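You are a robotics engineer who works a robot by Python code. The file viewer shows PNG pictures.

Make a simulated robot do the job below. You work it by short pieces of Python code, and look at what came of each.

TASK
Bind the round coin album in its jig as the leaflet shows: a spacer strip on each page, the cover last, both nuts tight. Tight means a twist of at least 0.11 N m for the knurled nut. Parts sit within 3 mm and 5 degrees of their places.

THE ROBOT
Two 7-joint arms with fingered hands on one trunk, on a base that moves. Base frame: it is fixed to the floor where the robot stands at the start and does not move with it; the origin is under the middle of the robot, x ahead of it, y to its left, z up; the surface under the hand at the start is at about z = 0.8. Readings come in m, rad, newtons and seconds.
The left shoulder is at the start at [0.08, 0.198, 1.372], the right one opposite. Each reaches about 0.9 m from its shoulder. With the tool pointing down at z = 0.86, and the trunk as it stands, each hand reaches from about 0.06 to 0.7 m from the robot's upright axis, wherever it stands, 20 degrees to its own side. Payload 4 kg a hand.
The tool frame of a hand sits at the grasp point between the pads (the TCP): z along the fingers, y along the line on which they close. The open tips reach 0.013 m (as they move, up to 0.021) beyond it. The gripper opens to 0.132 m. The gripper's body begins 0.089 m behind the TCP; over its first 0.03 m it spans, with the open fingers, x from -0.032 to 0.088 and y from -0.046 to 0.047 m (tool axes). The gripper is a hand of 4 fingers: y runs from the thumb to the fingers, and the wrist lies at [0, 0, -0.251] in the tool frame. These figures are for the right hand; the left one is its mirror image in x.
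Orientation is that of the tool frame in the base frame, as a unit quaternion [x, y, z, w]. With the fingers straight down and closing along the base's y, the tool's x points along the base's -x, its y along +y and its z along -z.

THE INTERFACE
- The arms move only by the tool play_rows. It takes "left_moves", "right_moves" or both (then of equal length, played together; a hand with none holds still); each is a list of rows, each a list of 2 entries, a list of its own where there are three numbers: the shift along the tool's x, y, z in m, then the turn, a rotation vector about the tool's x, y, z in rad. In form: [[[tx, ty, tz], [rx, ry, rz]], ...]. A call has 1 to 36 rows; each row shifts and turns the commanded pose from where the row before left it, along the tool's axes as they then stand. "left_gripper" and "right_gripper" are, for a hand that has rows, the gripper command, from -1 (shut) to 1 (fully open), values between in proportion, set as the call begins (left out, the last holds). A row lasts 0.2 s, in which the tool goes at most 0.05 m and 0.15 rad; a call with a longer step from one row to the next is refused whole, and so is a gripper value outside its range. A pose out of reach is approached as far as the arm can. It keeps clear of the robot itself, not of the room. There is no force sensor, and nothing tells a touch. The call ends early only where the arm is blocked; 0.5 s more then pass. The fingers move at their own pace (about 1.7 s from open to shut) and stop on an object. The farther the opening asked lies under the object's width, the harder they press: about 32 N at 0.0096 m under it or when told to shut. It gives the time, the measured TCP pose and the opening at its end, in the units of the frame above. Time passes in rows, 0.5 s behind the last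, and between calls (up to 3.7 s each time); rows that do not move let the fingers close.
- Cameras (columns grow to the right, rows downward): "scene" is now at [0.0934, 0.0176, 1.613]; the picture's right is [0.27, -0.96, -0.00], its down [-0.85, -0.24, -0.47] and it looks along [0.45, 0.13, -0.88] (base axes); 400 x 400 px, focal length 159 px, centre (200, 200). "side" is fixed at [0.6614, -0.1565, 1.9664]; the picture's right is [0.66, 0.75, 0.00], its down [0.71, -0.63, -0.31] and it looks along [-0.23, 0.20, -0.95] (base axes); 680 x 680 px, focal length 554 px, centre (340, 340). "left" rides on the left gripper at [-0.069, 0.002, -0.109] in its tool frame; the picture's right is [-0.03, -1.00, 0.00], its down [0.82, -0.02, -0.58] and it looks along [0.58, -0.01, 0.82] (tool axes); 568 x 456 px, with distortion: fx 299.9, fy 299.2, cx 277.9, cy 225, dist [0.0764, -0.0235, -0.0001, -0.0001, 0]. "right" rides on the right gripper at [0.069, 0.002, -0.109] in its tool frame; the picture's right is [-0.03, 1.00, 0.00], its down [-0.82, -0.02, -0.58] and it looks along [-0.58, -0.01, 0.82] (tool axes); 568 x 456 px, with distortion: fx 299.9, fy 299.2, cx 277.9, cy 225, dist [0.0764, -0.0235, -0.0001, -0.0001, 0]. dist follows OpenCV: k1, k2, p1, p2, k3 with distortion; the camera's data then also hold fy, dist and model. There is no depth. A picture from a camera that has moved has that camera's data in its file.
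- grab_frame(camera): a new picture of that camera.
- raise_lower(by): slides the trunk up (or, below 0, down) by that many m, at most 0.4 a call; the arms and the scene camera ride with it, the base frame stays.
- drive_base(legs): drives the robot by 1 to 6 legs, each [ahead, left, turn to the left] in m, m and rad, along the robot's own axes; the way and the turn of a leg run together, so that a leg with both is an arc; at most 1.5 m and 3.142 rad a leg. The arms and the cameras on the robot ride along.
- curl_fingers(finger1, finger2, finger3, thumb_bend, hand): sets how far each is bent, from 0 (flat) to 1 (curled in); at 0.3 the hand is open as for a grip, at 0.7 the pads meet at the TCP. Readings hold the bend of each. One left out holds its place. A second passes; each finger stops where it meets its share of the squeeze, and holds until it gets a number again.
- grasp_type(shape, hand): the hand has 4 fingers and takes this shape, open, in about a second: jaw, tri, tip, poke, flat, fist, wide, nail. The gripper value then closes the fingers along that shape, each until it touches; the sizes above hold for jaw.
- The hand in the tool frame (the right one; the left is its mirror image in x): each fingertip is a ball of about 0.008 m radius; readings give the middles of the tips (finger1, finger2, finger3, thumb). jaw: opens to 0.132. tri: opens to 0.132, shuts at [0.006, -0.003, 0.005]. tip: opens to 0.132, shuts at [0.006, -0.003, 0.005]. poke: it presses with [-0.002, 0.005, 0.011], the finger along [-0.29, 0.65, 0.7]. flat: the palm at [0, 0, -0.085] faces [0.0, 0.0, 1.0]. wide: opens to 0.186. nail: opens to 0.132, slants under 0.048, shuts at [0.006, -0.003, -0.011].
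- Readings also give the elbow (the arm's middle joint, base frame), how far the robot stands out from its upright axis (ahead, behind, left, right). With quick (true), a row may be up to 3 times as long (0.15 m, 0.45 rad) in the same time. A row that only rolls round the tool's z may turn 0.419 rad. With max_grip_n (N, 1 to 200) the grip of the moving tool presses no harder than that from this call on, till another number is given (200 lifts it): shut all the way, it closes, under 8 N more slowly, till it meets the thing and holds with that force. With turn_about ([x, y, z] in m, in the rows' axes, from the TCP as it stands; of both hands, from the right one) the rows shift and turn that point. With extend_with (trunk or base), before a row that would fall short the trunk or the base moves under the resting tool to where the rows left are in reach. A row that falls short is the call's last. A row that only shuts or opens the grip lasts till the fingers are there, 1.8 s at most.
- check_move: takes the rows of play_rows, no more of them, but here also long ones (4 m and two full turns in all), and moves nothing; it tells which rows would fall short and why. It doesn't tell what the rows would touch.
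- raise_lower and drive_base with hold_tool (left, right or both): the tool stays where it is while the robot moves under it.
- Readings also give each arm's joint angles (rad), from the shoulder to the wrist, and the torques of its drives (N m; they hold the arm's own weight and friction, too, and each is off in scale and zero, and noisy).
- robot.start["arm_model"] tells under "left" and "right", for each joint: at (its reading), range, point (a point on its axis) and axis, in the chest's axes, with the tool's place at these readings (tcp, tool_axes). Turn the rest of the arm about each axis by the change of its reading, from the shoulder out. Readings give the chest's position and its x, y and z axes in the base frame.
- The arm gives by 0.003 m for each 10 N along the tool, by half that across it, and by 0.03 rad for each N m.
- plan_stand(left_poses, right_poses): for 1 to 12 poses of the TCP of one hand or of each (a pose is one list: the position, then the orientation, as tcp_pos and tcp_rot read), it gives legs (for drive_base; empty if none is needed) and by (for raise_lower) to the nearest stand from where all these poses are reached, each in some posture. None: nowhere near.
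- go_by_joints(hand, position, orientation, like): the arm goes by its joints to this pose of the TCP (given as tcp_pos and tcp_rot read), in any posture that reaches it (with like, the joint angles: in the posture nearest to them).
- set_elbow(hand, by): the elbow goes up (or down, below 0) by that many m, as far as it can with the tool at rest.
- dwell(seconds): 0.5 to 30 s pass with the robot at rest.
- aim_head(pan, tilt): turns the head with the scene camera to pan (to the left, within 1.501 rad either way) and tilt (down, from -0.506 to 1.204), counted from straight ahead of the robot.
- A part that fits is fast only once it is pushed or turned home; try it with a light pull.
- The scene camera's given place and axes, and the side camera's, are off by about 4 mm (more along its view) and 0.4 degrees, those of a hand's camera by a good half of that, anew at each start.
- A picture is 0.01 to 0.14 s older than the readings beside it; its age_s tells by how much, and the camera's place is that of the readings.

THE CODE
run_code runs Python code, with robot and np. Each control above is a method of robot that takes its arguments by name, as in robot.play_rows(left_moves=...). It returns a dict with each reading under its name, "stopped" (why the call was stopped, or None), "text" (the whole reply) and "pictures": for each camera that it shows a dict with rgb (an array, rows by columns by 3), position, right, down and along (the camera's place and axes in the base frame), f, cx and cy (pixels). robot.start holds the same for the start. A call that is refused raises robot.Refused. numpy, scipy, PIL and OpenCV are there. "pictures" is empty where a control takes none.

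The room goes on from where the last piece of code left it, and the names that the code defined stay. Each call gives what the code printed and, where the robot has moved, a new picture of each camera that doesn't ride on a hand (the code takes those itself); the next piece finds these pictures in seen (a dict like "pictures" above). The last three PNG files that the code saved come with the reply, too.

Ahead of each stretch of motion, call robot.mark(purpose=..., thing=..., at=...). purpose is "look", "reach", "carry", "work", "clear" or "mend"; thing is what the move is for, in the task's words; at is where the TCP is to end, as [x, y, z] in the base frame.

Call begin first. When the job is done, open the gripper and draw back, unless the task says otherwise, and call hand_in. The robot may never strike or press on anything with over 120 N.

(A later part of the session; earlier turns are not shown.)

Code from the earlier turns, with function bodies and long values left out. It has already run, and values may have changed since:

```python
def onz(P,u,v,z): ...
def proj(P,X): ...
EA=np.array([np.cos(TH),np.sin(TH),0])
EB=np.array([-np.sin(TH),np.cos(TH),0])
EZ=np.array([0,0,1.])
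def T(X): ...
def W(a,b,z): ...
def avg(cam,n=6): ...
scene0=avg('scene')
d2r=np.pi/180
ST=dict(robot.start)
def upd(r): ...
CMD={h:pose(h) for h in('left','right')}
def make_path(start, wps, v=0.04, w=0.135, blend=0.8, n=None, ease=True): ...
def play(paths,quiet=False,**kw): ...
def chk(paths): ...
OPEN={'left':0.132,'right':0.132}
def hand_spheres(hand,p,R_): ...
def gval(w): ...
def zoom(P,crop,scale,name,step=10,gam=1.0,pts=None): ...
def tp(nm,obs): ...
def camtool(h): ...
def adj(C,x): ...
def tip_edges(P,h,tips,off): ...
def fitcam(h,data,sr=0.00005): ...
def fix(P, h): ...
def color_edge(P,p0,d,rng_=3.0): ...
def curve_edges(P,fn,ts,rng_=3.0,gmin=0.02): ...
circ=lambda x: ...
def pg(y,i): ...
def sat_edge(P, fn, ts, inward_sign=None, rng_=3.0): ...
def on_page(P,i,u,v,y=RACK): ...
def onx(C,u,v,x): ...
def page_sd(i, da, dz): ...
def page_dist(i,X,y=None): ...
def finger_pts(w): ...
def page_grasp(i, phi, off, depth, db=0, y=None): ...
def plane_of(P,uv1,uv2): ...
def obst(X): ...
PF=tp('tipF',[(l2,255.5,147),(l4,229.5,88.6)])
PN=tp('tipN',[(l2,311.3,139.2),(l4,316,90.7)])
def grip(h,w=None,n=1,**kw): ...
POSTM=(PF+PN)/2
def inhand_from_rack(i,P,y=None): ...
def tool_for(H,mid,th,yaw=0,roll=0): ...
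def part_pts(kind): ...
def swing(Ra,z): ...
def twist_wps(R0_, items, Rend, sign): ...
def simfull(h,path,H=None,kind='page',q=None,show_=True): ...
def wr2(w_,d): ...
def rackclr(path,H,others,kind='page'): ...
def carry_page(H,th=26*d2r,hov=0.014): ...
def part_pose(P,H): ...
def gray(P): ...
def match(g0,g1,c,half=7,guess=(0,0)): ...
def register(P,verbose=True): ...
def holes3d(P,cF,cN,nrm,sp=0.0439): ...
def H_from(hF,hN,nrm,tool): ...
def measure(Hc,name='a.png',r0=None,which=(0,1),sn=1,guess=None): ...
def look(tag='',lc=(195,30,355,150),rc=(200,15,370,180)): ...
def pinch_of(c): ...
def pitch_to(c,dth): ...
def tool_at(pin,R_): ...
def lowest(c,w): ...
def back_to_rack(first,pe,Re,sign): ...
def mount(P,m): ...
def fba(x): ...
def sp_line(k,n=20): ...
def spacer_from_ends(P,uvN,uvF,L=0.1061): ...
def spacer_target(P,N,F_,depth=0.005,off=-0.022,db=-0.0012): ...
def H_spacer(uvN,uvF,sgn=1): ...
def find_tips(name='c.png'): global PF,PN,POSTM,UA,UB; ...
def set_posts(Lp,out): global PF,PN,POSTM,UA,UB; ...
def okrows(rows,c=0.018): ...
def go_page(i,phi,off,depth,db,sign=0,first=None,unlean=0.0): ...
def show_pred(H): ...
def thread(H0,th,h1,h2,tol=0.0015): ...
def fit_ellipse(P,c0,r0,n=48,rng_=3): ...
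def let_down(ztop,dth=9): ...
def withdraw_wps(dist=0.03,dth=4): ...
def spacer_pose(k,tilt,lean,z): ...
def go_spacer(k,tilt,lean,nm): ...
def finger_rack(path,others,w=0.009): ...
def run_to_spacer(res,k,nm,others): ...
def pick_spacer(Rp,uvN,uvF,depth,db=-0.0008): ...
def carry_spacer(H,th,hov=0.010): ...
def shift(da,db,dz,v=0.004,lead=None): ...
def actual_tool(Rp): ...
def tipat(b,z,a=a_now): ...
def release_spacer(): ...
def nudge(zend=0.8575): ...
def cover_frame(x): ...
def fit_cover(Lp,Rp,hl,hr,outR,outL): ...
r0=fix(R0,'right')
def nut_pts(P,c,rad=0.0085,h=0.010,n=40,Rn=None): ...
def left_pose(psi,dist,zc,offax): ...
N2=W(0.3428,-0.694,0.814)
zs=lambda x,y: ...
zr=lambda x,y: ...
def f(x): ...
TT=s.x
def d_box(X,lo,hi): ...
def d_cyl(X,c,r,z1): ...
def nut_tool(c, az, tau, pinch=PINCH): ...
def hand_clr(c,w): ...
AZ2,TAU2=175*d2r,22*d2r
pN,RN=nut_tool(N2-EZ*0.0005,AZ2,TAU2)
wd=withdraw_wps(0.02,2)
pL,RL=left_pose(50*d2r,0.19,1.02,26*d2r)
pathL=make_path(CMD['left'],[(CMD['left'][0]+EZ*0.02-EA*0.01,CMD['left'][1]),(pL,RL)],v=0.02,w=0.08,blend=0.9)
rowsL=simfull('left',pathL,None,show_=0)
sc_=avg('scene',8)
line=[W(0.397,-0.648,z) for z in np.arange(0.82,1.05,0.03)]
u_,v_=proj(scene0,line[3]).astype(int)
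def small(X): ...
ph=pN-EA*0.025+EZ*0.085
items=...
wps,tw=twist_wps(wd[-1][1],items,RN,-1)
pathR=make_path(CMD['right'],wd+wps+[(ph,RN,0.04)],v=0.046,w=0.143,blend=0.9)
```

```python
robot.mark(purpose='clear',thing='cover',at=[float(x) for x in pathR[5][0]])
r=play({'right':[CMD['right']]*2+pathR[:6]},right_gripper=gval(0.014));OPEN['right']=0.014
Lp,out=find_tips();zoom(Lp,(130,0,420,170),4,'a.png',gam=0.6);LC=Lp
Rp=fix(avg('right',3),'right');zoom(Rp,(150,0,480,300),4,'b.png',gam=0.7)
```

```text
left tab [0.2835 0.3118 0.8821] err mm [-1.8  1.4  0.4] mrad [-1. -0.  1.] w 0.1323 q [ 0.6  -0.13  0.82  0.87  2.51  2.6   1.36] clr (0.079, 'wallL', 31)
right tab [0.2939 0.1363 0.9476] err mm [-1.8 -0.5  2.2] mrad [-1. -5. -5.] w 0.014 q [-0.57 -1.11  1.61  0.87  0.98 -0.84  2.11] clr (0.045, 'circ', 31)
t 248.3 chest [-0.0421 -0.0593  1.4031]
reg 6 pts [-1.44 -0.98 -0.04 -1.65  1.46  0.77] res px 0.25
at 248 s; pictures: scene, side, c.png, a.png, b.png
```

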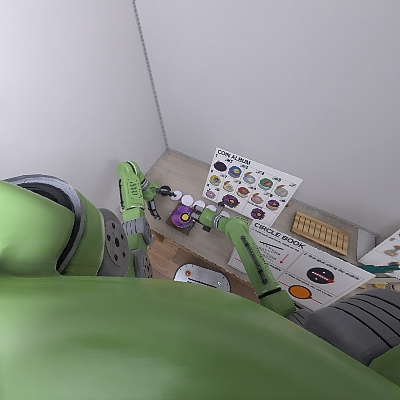

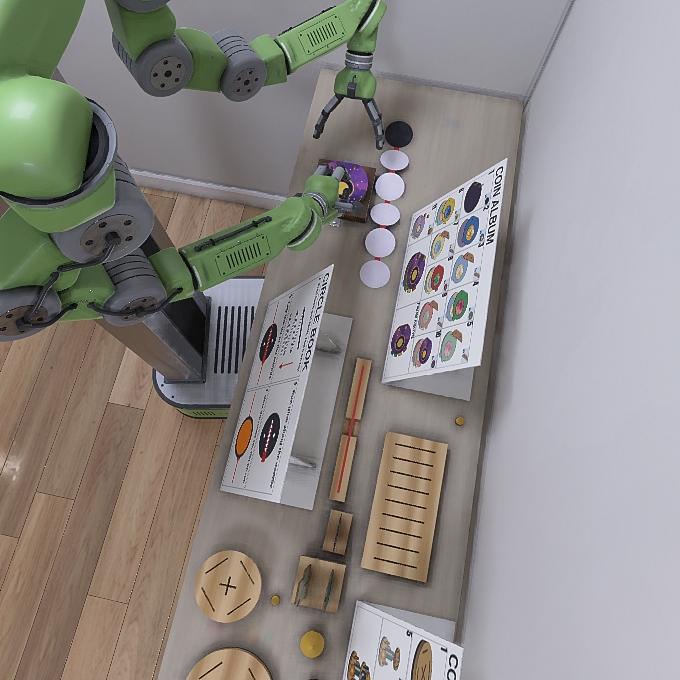

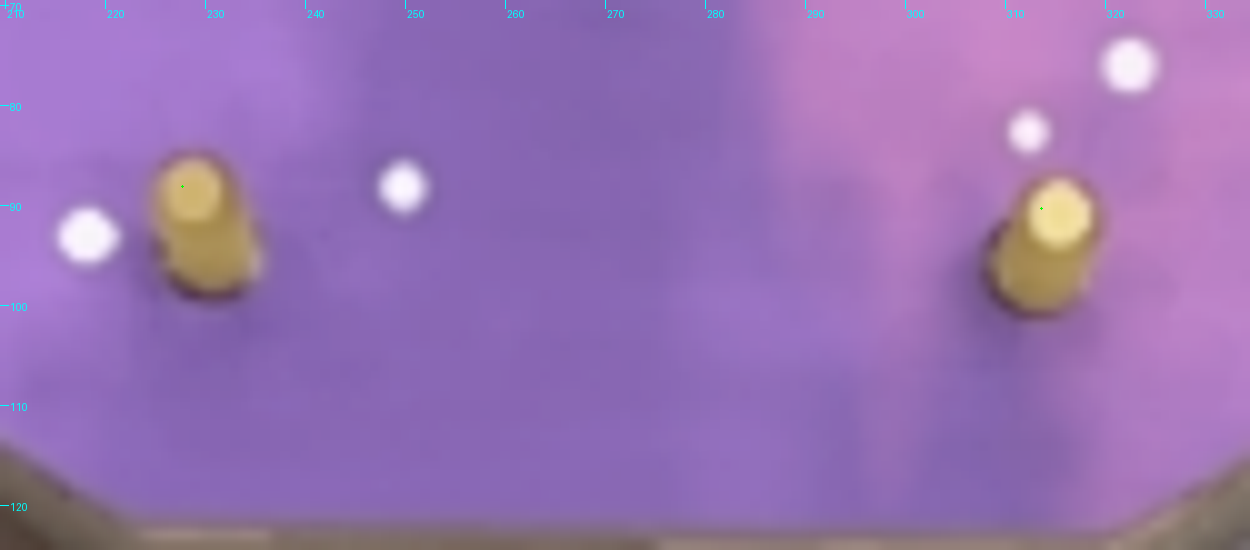

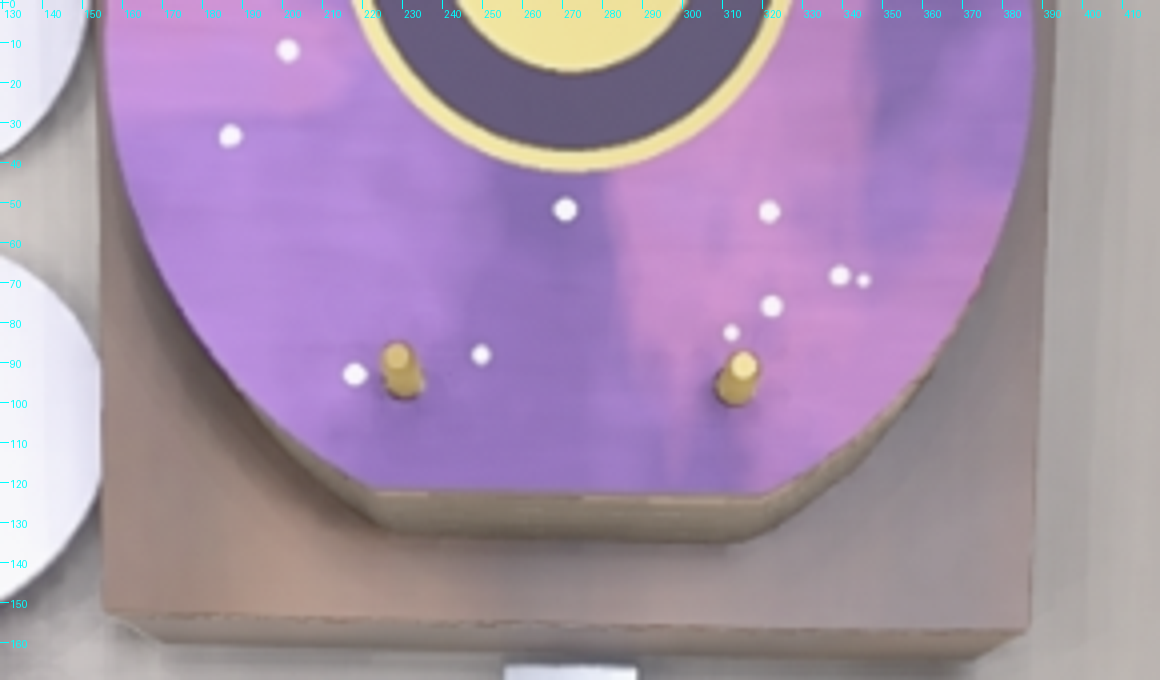

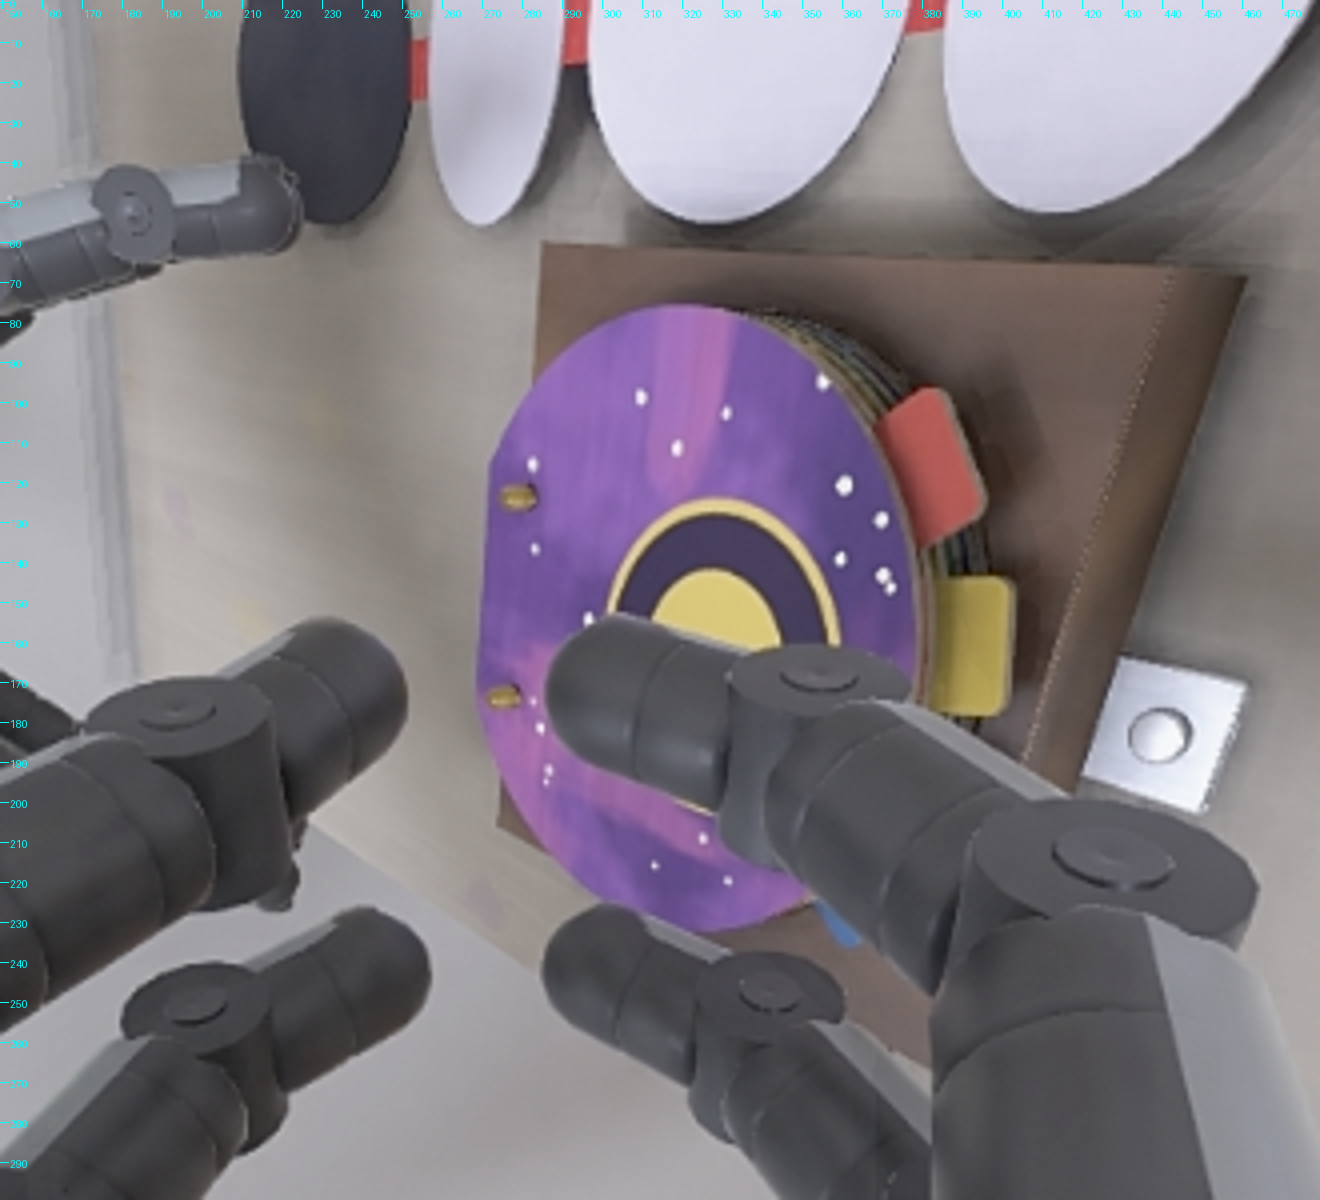

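```python
set_posts(LC,[(228.7,88.5),(315.4,90.8)]);ZC=0.8488
def blob(P,uv,rad=5,ch=1):
    img=P['rgb'][...,ch].astype(float);u,v=uv
    for _ in range(3):
        u0,v0=int(round(u)),int(round(v));yy,xx=np.mgrid[v0-rad:v0+rad+1,u0-rad:u0+rad+1];pa=img[np.clip(yy,0,img.shape[0]-1),np.clip(xx,0,img.shape[1]-1)]
        m=(xx-u)**2+(yy-v)**2<=rad**2;lo,hi=np.percentile(pa[m],25),pa[m].max();w=np.clip(pa-(lo+0.45*(hi-lo)),0,None)*m
        u,v=(w*xx).sum()/w.sum(),(w*yy).sum()/w.sum()
    return np.array([u,v]),hi-lo
DOT_UV=[(201.5,12.2),(187.1,33.4),(270.8,52),(321.7,52.4),(339.3,68.5),(322.4,76),(312.3,82.7),(249.8,88.2),(218.2,93)]
DOTS=np.array([onz(LC,*blob(LC,uv,4)[0],ZC) for uv in DOT_UV]);print(np.round(1000*T(DOTS-POSTM),1))
robot.mark(purpose='reach',thing='knurled nut',at=[float(x) for x in pN])
r=play({'right':pathR[6:],'left':[CMD['left']]*5+pathL},right_gripper=gval(0.027),max_grip_n=10);OPEN['right']=0.027
Rp=fix(avg('right',4),'right');RN2=Rp;print('tool-cmd',1000*T(Rp['toolp']-CMD['right'][0]),ST['right_fingertips'],ST['right_bend'])
zoom(Rp,(100,0,460,340),3,'b.png',gam=0.7,pts=nut_pts(Rp,N2,n=12))
Lq=fix(avg('left',4),'left');LV=Lq;zoom(Lq,(150,0,410,200),5,'a.png',gam=0.7,pts=[proj(Lq,X) for X in list(DOTS)+[PF,PN]])
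```

```text
posts moved mm [-0.47  0.06  0.  ] [-0.47  0.12  0.  ] sp 0.04374924142424086
[[ 37.1 -40.4  -7.2]
 [ 44.5 -29.7  -7.2]
 [  1.1 -22.2  -7.2]
 [-25.6 -22.5  -7.2]
 [-35.1 -14.6  -7.2]
 [-26.3 -10.6  -7.2]
 [-21.   -7.1  -7.2]
 [ 11.9  -3.5  -7.2]
 [ 28.5  -0.5  -7.2]]
left tab [0.1839 0.3322 0.9044] err mm [-0.8 -1.5  0. ] mrad [2. 1. 6.] w 0.1323 q [ 1.29 -0.42  0.76  1.12  2.84  2.74  1.5 ] clr (0.059, 'wallL', 31)
right tab [ 0.3312 -0.6965  0.9135] err mm [-1.2 -1.3  3.2] mrad [ 3.  4. -5.] w 0.0263 q [ 1.43  0.18  0.57  0.96  0.94 -1.87 -2.09] clr (0.118, 'circ', 28)
t 255.3 chest [-0.0423 -0.0611  1.4041]
tool-cmd [-0.6036 -0.6114  2.2122] [[0.0183, 0.022, 0.0052], [-0.0179, 0.0209, 0.0055], [-0.0189, -0.0219, 0.0052], [0.0189, -0.0207, 0.0053]] [0.62, 0.62, 0.62, 0.62]
at 255 s; pictures: scene, side, b.png, a.png
```

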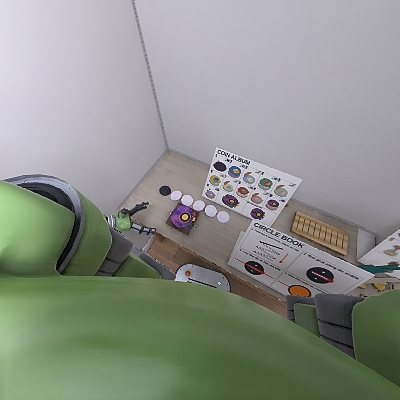

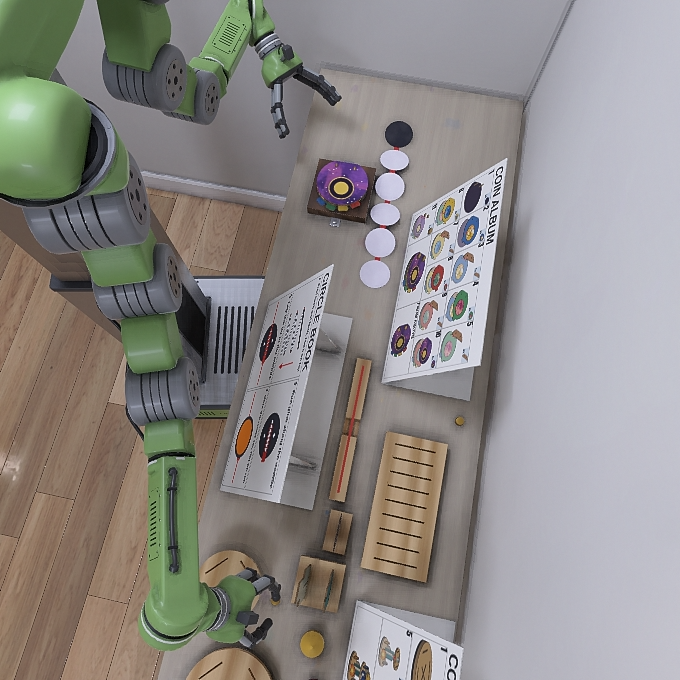

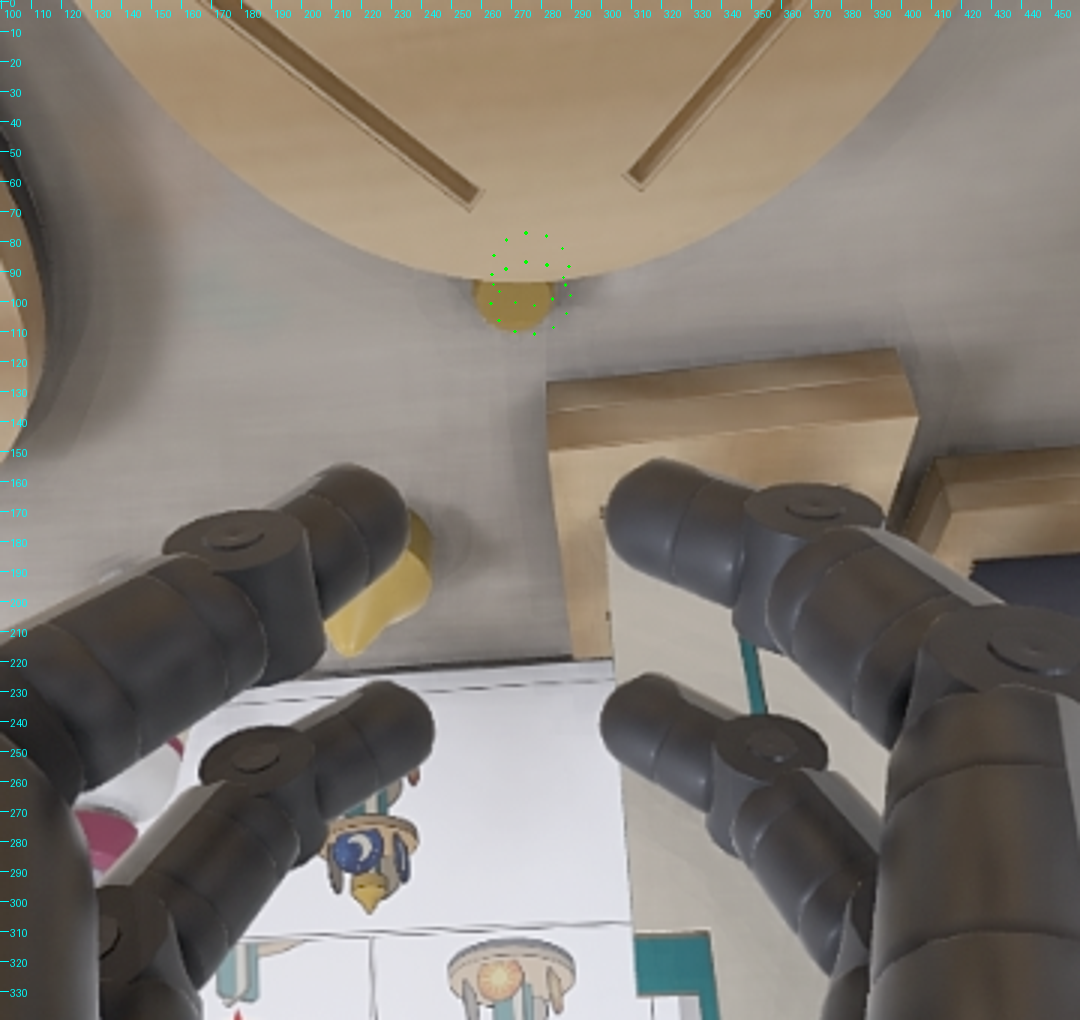

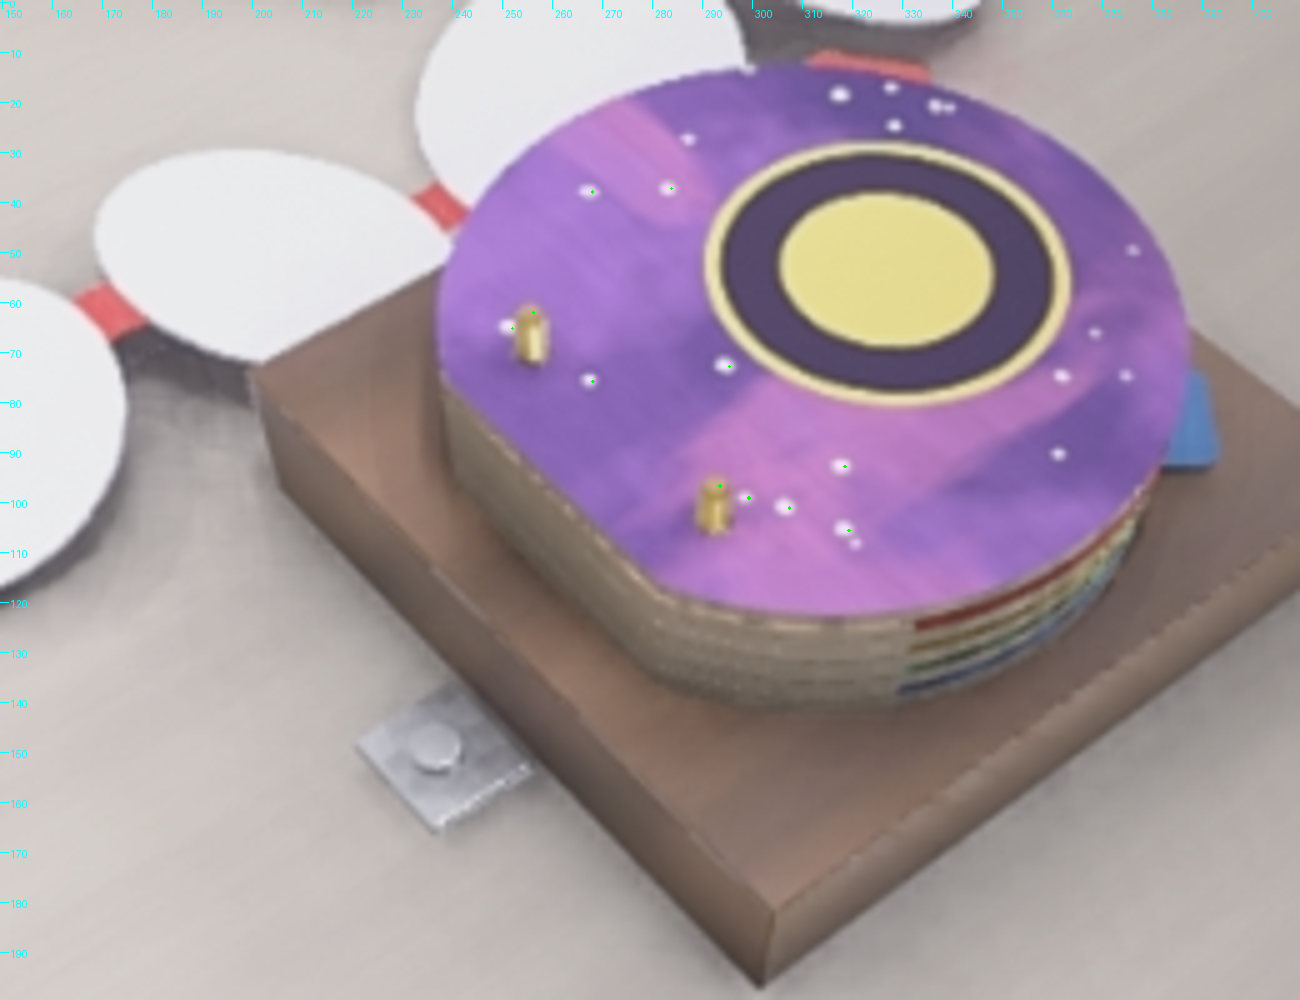

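```python
zoom(Rp,(245,75,300,125),20,'a.png',gam=0.7,step=5)
print('nut',T(onz(Rp,271.0,98.4,0.814)))
b0=onz(Rp,282,126.7,0.804);print('rack corner bottom',T(b0),'top',[np.round(T(onz(Rp,283,149.5,z)),4) for z in (0.822,0.826,0.83)])
print('turn edge',[np.round(T(onz(Rp,272,93.3,z)),4) for z in (0.845,0.85,0.855)])
print('card',[np.round(T(onz(Rp,302,185,z)),4) for z in (0.826,)])
r=upd(robot.curl_fingers(hand='right',finger2=1.0,finger3=1.0));print(r['stopped'],ST['right_fingertips'],ST['right_bend'],ST['right_grip_width'])
Rq=fix(avg('right',3),'right');zoom(Rq,(0,0,568,456),2,'b.png',gam=0.7,step=20)
```

```text
nut [ 0.3418 -0.6973  0.814 ]
rack corner bottom [ 0.3725 -0.693   0.804 ] top [array([ 0.3779, -0.693 ,  0.822 ]), array([ 0.3742, -0.6928,  0.826 ]), array([ 0.3704, -0.6925,  0.83  ])]
turn edge [array([ 0.3178, -0.6935,  0.845 ]), array([ 0.3145, -0.6931,  0.85  ]), array([ 0.3112, -0.6927,  0.855 ])]
card [array([ 0.4144, -0.6808,  0.826 ])]
None [[0.0183, 0.022, 0.0052], [-0.0182, 0.0057, -0.0001], [-0.0183, -0.0063, 0.0005], [0.0189, -0.0207, 0.0053]] [0.62, 0.72, 0.72, 0.62] 0.0277
at 257 s; pictures: scene, side, a.png, b.png
```

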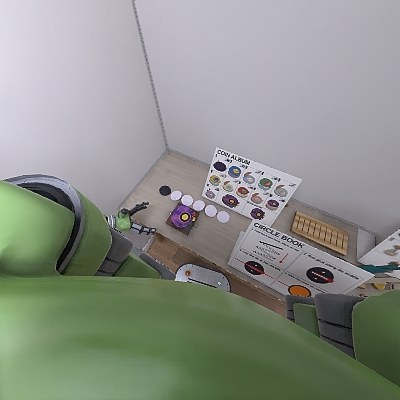

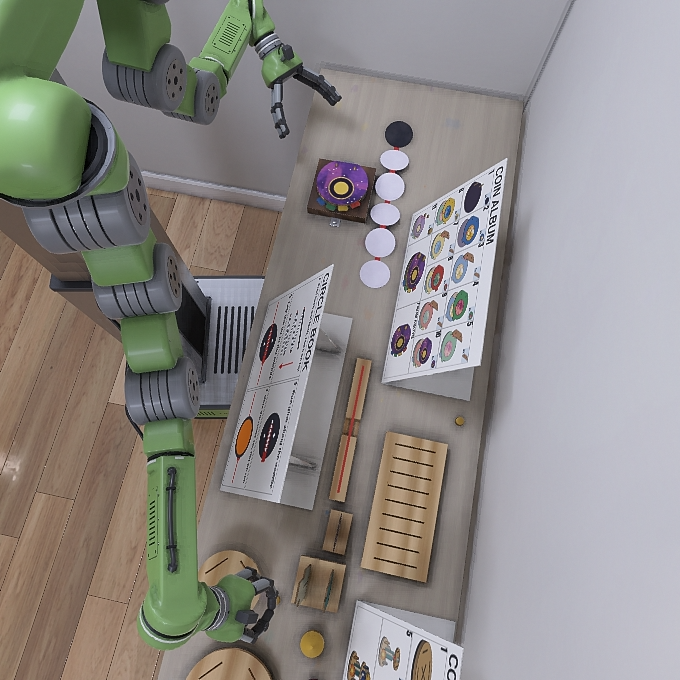

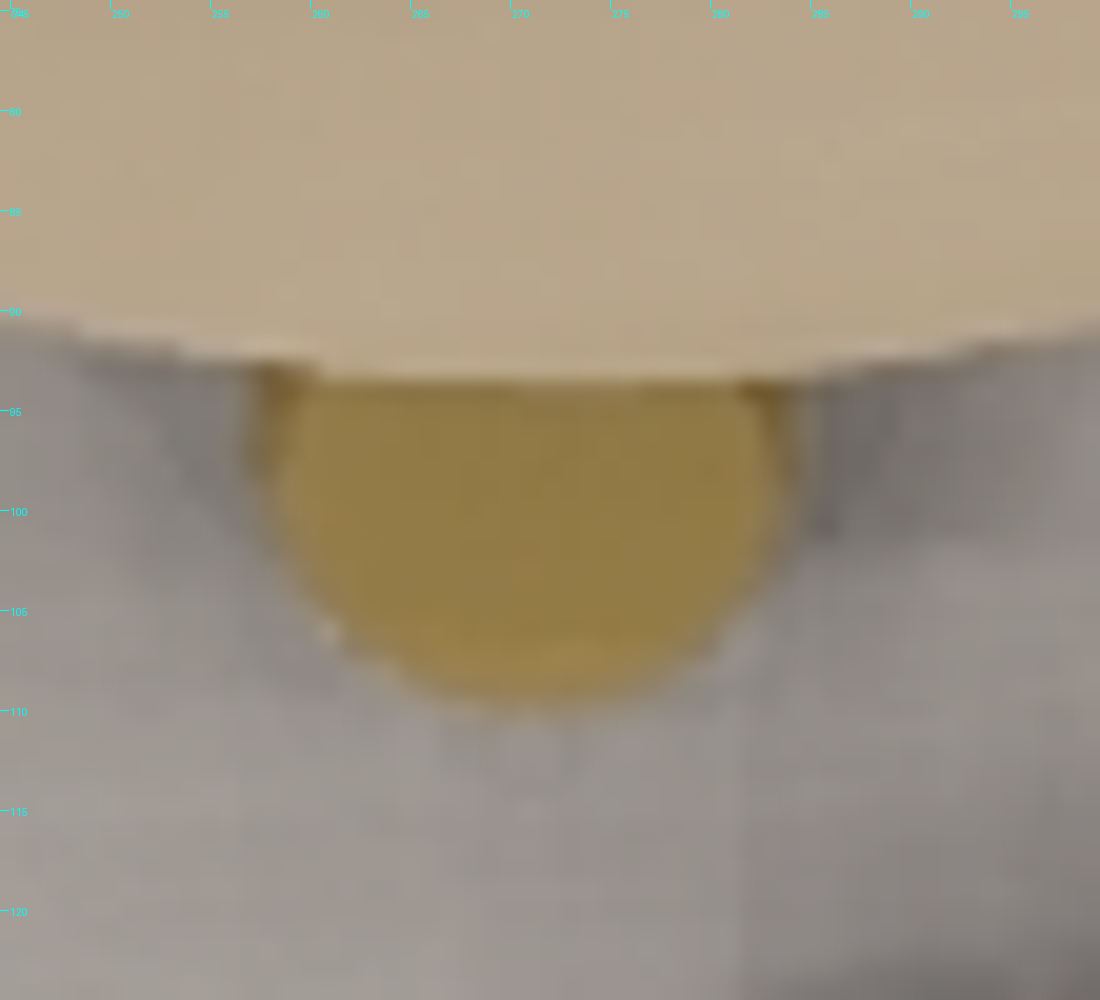

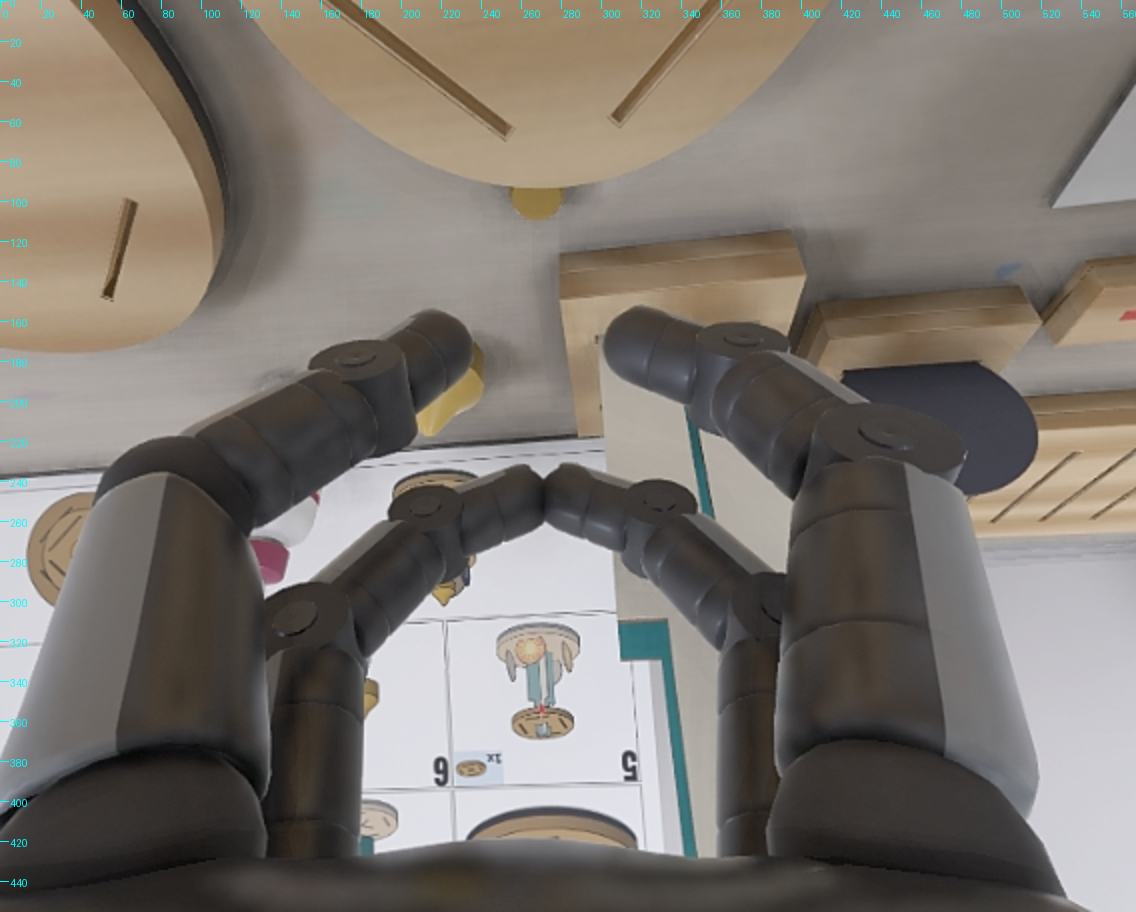

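```python
N2=W(0.3423,-0.6973,0.814)
def small(X):
    return dict(turn=d_cyl(X,(0.2538,-0.6835),0.063,0.851),srack=d_box(X,(0.3725,-0.693,0.7),(0.463,-0.606,0.8285)),card=np.minimum(d_box(X,(0.391,-0.684,0.7),(0.402,-0.614,0.97)),d_box(X,(0.385,-0.675,0.9),(0.398,-0.625,1.04))),
      card2=d_box(X,(0.43,-0.688,0.7),(0.445,-0.614,1.04)),cone=d_cyl(X,(0.428,-0.748),0.024,0.88),glue=d_cyl(X,(0.44,-0.825),0.025,0.98),
      rack=d_box(X,(0.493,-0.612,0.7),(0.622,-0.338,0.826)),foot=d_box(X,(0.46,-0.24,0.7),(0.66,0.19,0.809)),turn2=d_cyl(X,(0.27,-0.84),0.085,0.86))
def fingers2(w):
    Pn,rr=finger_pts(w);Pn=Pn.copy();n=len(Pn)//4
    J=[np.array([0.006,0.0003]),np.array([0.0245,-0.0135]),np.array([0.0405,-0.0415]),np.array([0.033,-0.09])]
    o=np.array([a+(b-a)*t for a,b in zip(J[:-1],J[1:]) for t in np.linspace(0,1,8)])
    Pn[:n,1:]=o*[-1,1];Pn[n:2*n,1:]=o;return Pn,rr
def hand_clr(c,w):
    Pn,rr=fingers2(w);C,r_=hand_spheres('right',*c);X=T(np.vstack([c[0]+Pn@c[1].T,C[:8]]));rr=np.r_[rr,r_[:8]]
    o=small(X);o2=obst(X);o2.pop('table');o.update(o2);ks=sorted(o,key=lambda k:(o[k]-rr).min())[:2];return [(round(float((o[k]-rr).min()),4),k,int((o[k]-rr).argmin())) for k in ks]
out=[]
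for az in range(145,196,5):
    for tau in (10,14,18,20,22,24,26,28,30):
        c=nut_tool(N2-EZ*0.001,az*d2r,tau*d2r);out.append((hand_clr(c,0.027),az,tau))
out.sort(key=lambda o:-o[0][0][0])
for o in out[:14]: print(o)
```

```text
([(0.0005, 'srack', 27), (0.0018, 'turn', 62)], 155, 20)
([(0.0003, 'turn', 103), (0.0003, 'srack', 26)], 160, 24)
([(0.0002, 'turn', 62), (0.0012, 'srack', 27)], 155, 22)
([(-0.0002, 'srack', 27), (0.0033, 'turn', 61)], 155, 18)
([(-0.0004, 'srack', 26), (0.0016, 'turn', 103)], 160, 22)
([(-0.0005, 'turn', 61), (0.0015, 'srack', 28)], 150, 18)
([(-0.0009, 'turn', 103), (0.0011, 'srack', 25)], 160, 26)
([(-0.001, 'turn', 103), (-0.0004, 'srack', 25)], 165, 26)
([(-0.0012, 'srack', 26), (0.003, 'turn', 103)], 160, 20)
([(-0.0012, 'srack', 25), (0.0003, 'turn', 103)], 165, 24)
([(-0.0013, 'turn', 62), (0.0019, 'srack', 26)], 155, 24)
([(-0.0015, 'card', 39), (0.0003, 'srack', 28)], 150, 14)
([(-0.0015, 'srack', 28), (0.0007, 'card', 39)], 155, 14)
([(-0.0018, 'srack', 26), (0.0044, 'turn', 103)], 160, 18)
at 257 s; pictures: none, as the robot has not moved
```

```python
r=upd(robot.curl_fingers(hand='right',finger2=0.05,finger3=0.62));print(r['stopped'],ST['right_fingertips'],ST['right_bend'],ST['right_grip_width'])
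Rq=fix(avg('right',4),'right');zoom(Rq,(0,0,568,456),2,'b.png',gam=0.7,step=20,pts=nut_pts(Rq,N2,0.009,n=12));print('tool-cmd',1000*T(Rq['toolp']-CMD['right'][0]))
```

```text
None [[0.0183, 0.022, 0.0052], [-0.0183, 0.0293, 0.0069], [-0.0181, -0.0202, 0.0053], [0.0189, -0.0207, 0.0053]] [0.62, 0.57, 0.62, 0.62] 0.028
tool-cmd [-0.5328  0.0246  2.9217]
at 259 s; pictures: scene, side, b.png
```

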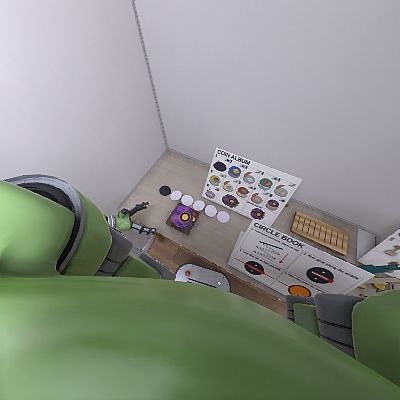

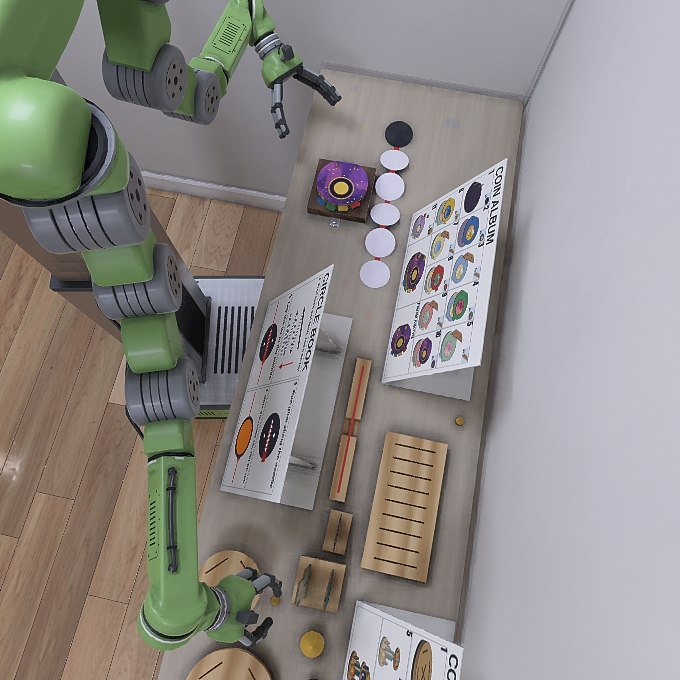

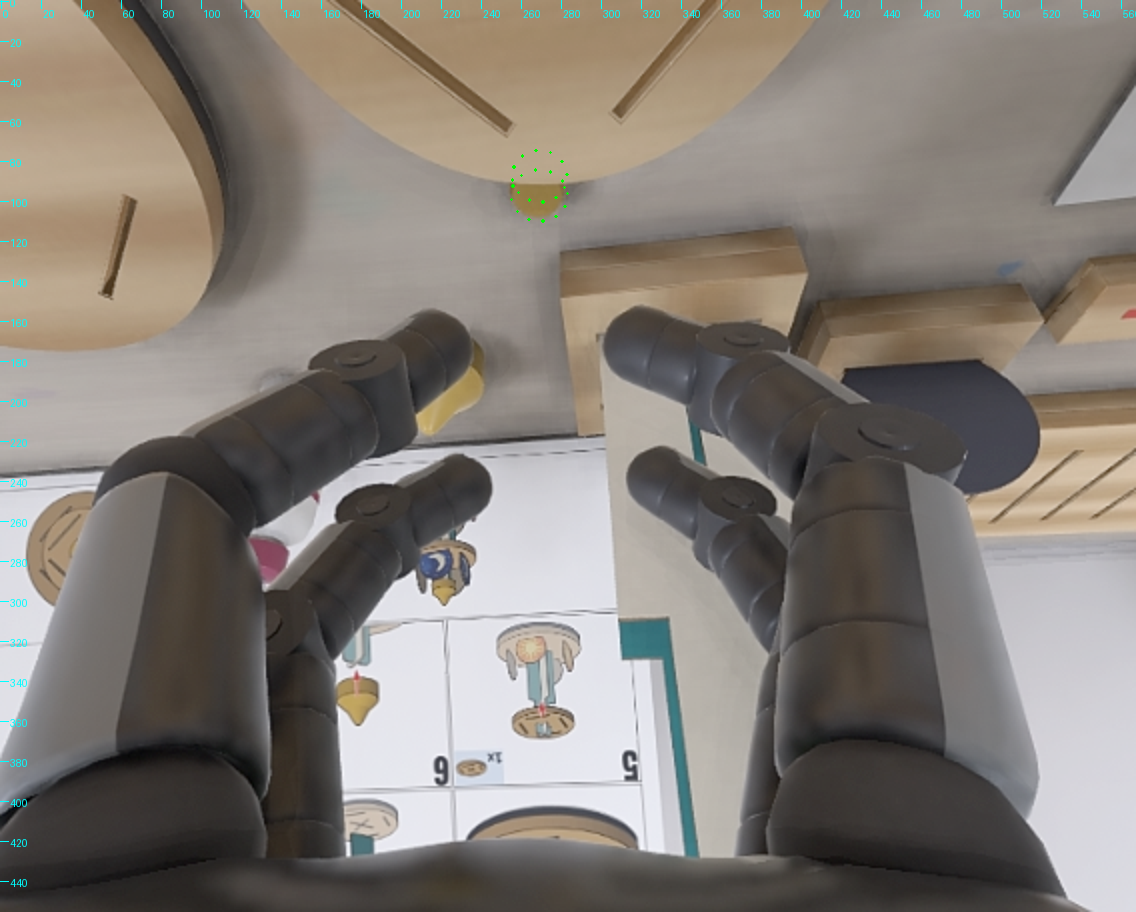

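```python
print(r['text'][:1500])
g=robot.grab_frame(camera='right');print({k:v for k,v in g.items() if k not in('pictures',)})
Rq=fix(g['pictures']['right'],'right');zoom(Rq,(0,0,568,456),2,'b.png',gam=0.7,step=20)
```

```text
time: 258.7
left_tcp_pos: [-0.0521, 0.376, 0.9044]
left_tcp_rot: [0.027, 0.873, -0.013, 0.488]
left_grip_width: 0.1323
left_shape: jaw
left_bend: [0.3, 0.3, 0.3, 0.3]
left_fingertips: [[-0.0174, 0.0739, 0.0046], [0.0176, 0.0737, 0.005], [0.0174, -0.074, 0.0051], [-0.018, -0.0731, 0.0049]]
left_joint angles: [1.288, -0.415, 0.761, 1.121, 2.838, 2.74, 1.501]
left_joint torques: [0.38, 5.2, 9.13, 5.0, 0.81, 0.78, -0.01]
left_elbow: [-0.1047, 0.1351, 1.1052]
right_tcp_pos: [0.6847, -0.3573, 0.914]
right_tcp_rot: [-0.272, 0.943, 0.054, 0.185]
right_grip_width: 0.028
right_shape: fingers
right_bend: [0.62, 0.57, 0.62, 0.62]
right_fingertips: [[0.0183, 0.022, 0.0052], [-0.0183, 0.0293, 0.0069], [-0.0181, -0.0202, 0.0053], [0.0189, -0.0207, 0.0053]]
right_joint angles: [1.433, 0.178, 0.572, 0.962, 0.951, -1.876, -2.094]
right_joint torques: [1.1, 12.75, 11.73, 7.26, 0.38, 0.16, 0.0]
right_elbow: [0.3446, -0.2382, 1.1392]
trunk travel left (down, up): [-0.812, 0.028]
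robot x, y, heading: [-0.0001, -0.0726, 0.849]
stands out: [0.383, 0.275, 0.564, 0.76]
chest position: [0.0029, -0.0743, 1.4041]
chest axes: [[0.6599, 0.7514, -0.0006], [-0.7514, 0.6599, 0.0008], [0.001, -0.0001, 1.0]]
head pan, tilt: [0.274, 1.084]
{'stopped': None, 'text': 'taken', 'taken': ''}
at 259 s; pictures: b.png
```

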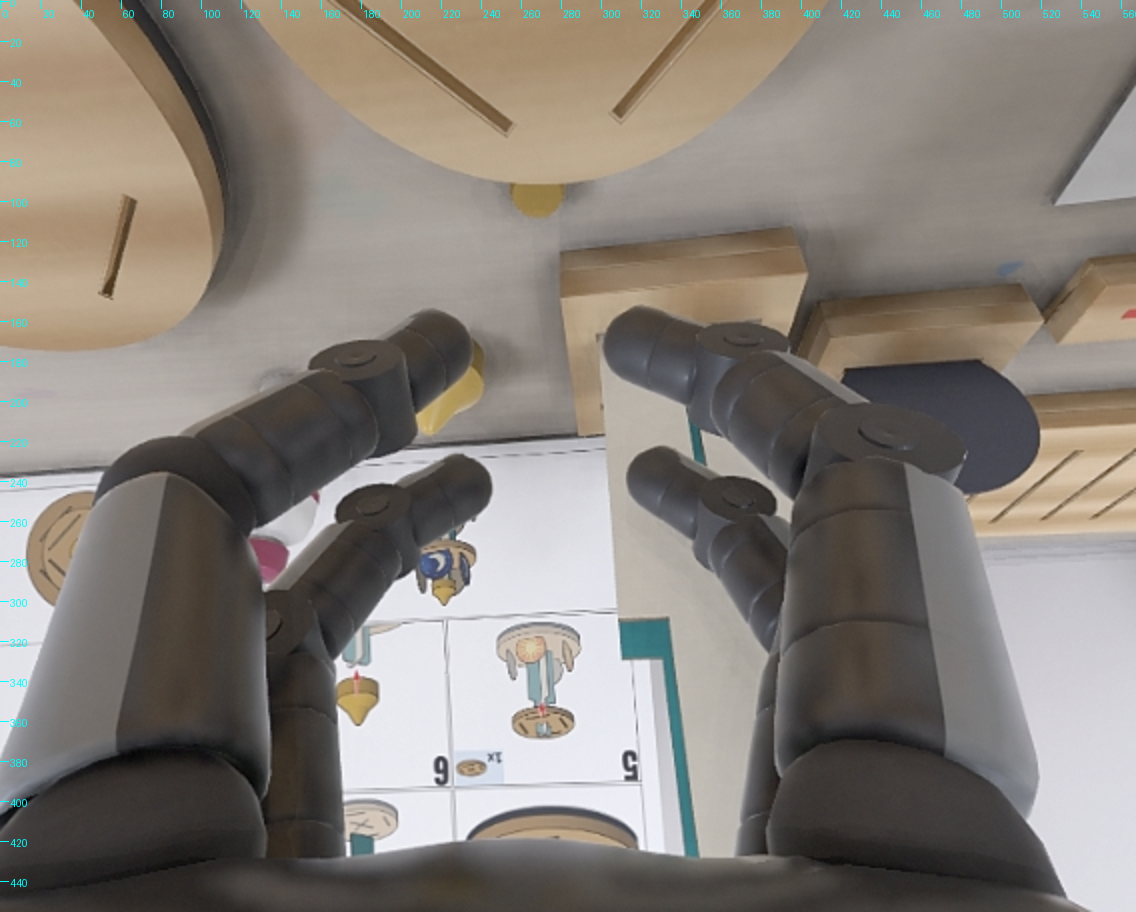

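```python
r=upd(robot.curl_fingers(hand='right',finger2=0.05));print(r['stopped'],ST['time'],ST['right_fingertips'],ST['right_bend'],ST['right_grip_width'])
Rq=fix(avg('right',3),'right');zoom(Rq,(0,0,568,456),2,'b.png',gam=0.7,step=20,pts=nut_pts(Rq,N2,0.009,n=12));print('tool-cmd',1000*T(Rq['toolp']-CMD['right'][0]))
```

```text
None 260.0 [[0.0183, 0.022, 0.0052], [-0.0181, 0.0545, 0.0068], [-0.0181, -0.0202, 0.0053], [0.0189, -0.0207, 0.0053]] [0.62, 0.42, 0.62, 0.62] 0.028
tool-cmd [-0.5933 -0.0599  2.9216]
at 260 s; pictures: scene, side, b.png
```

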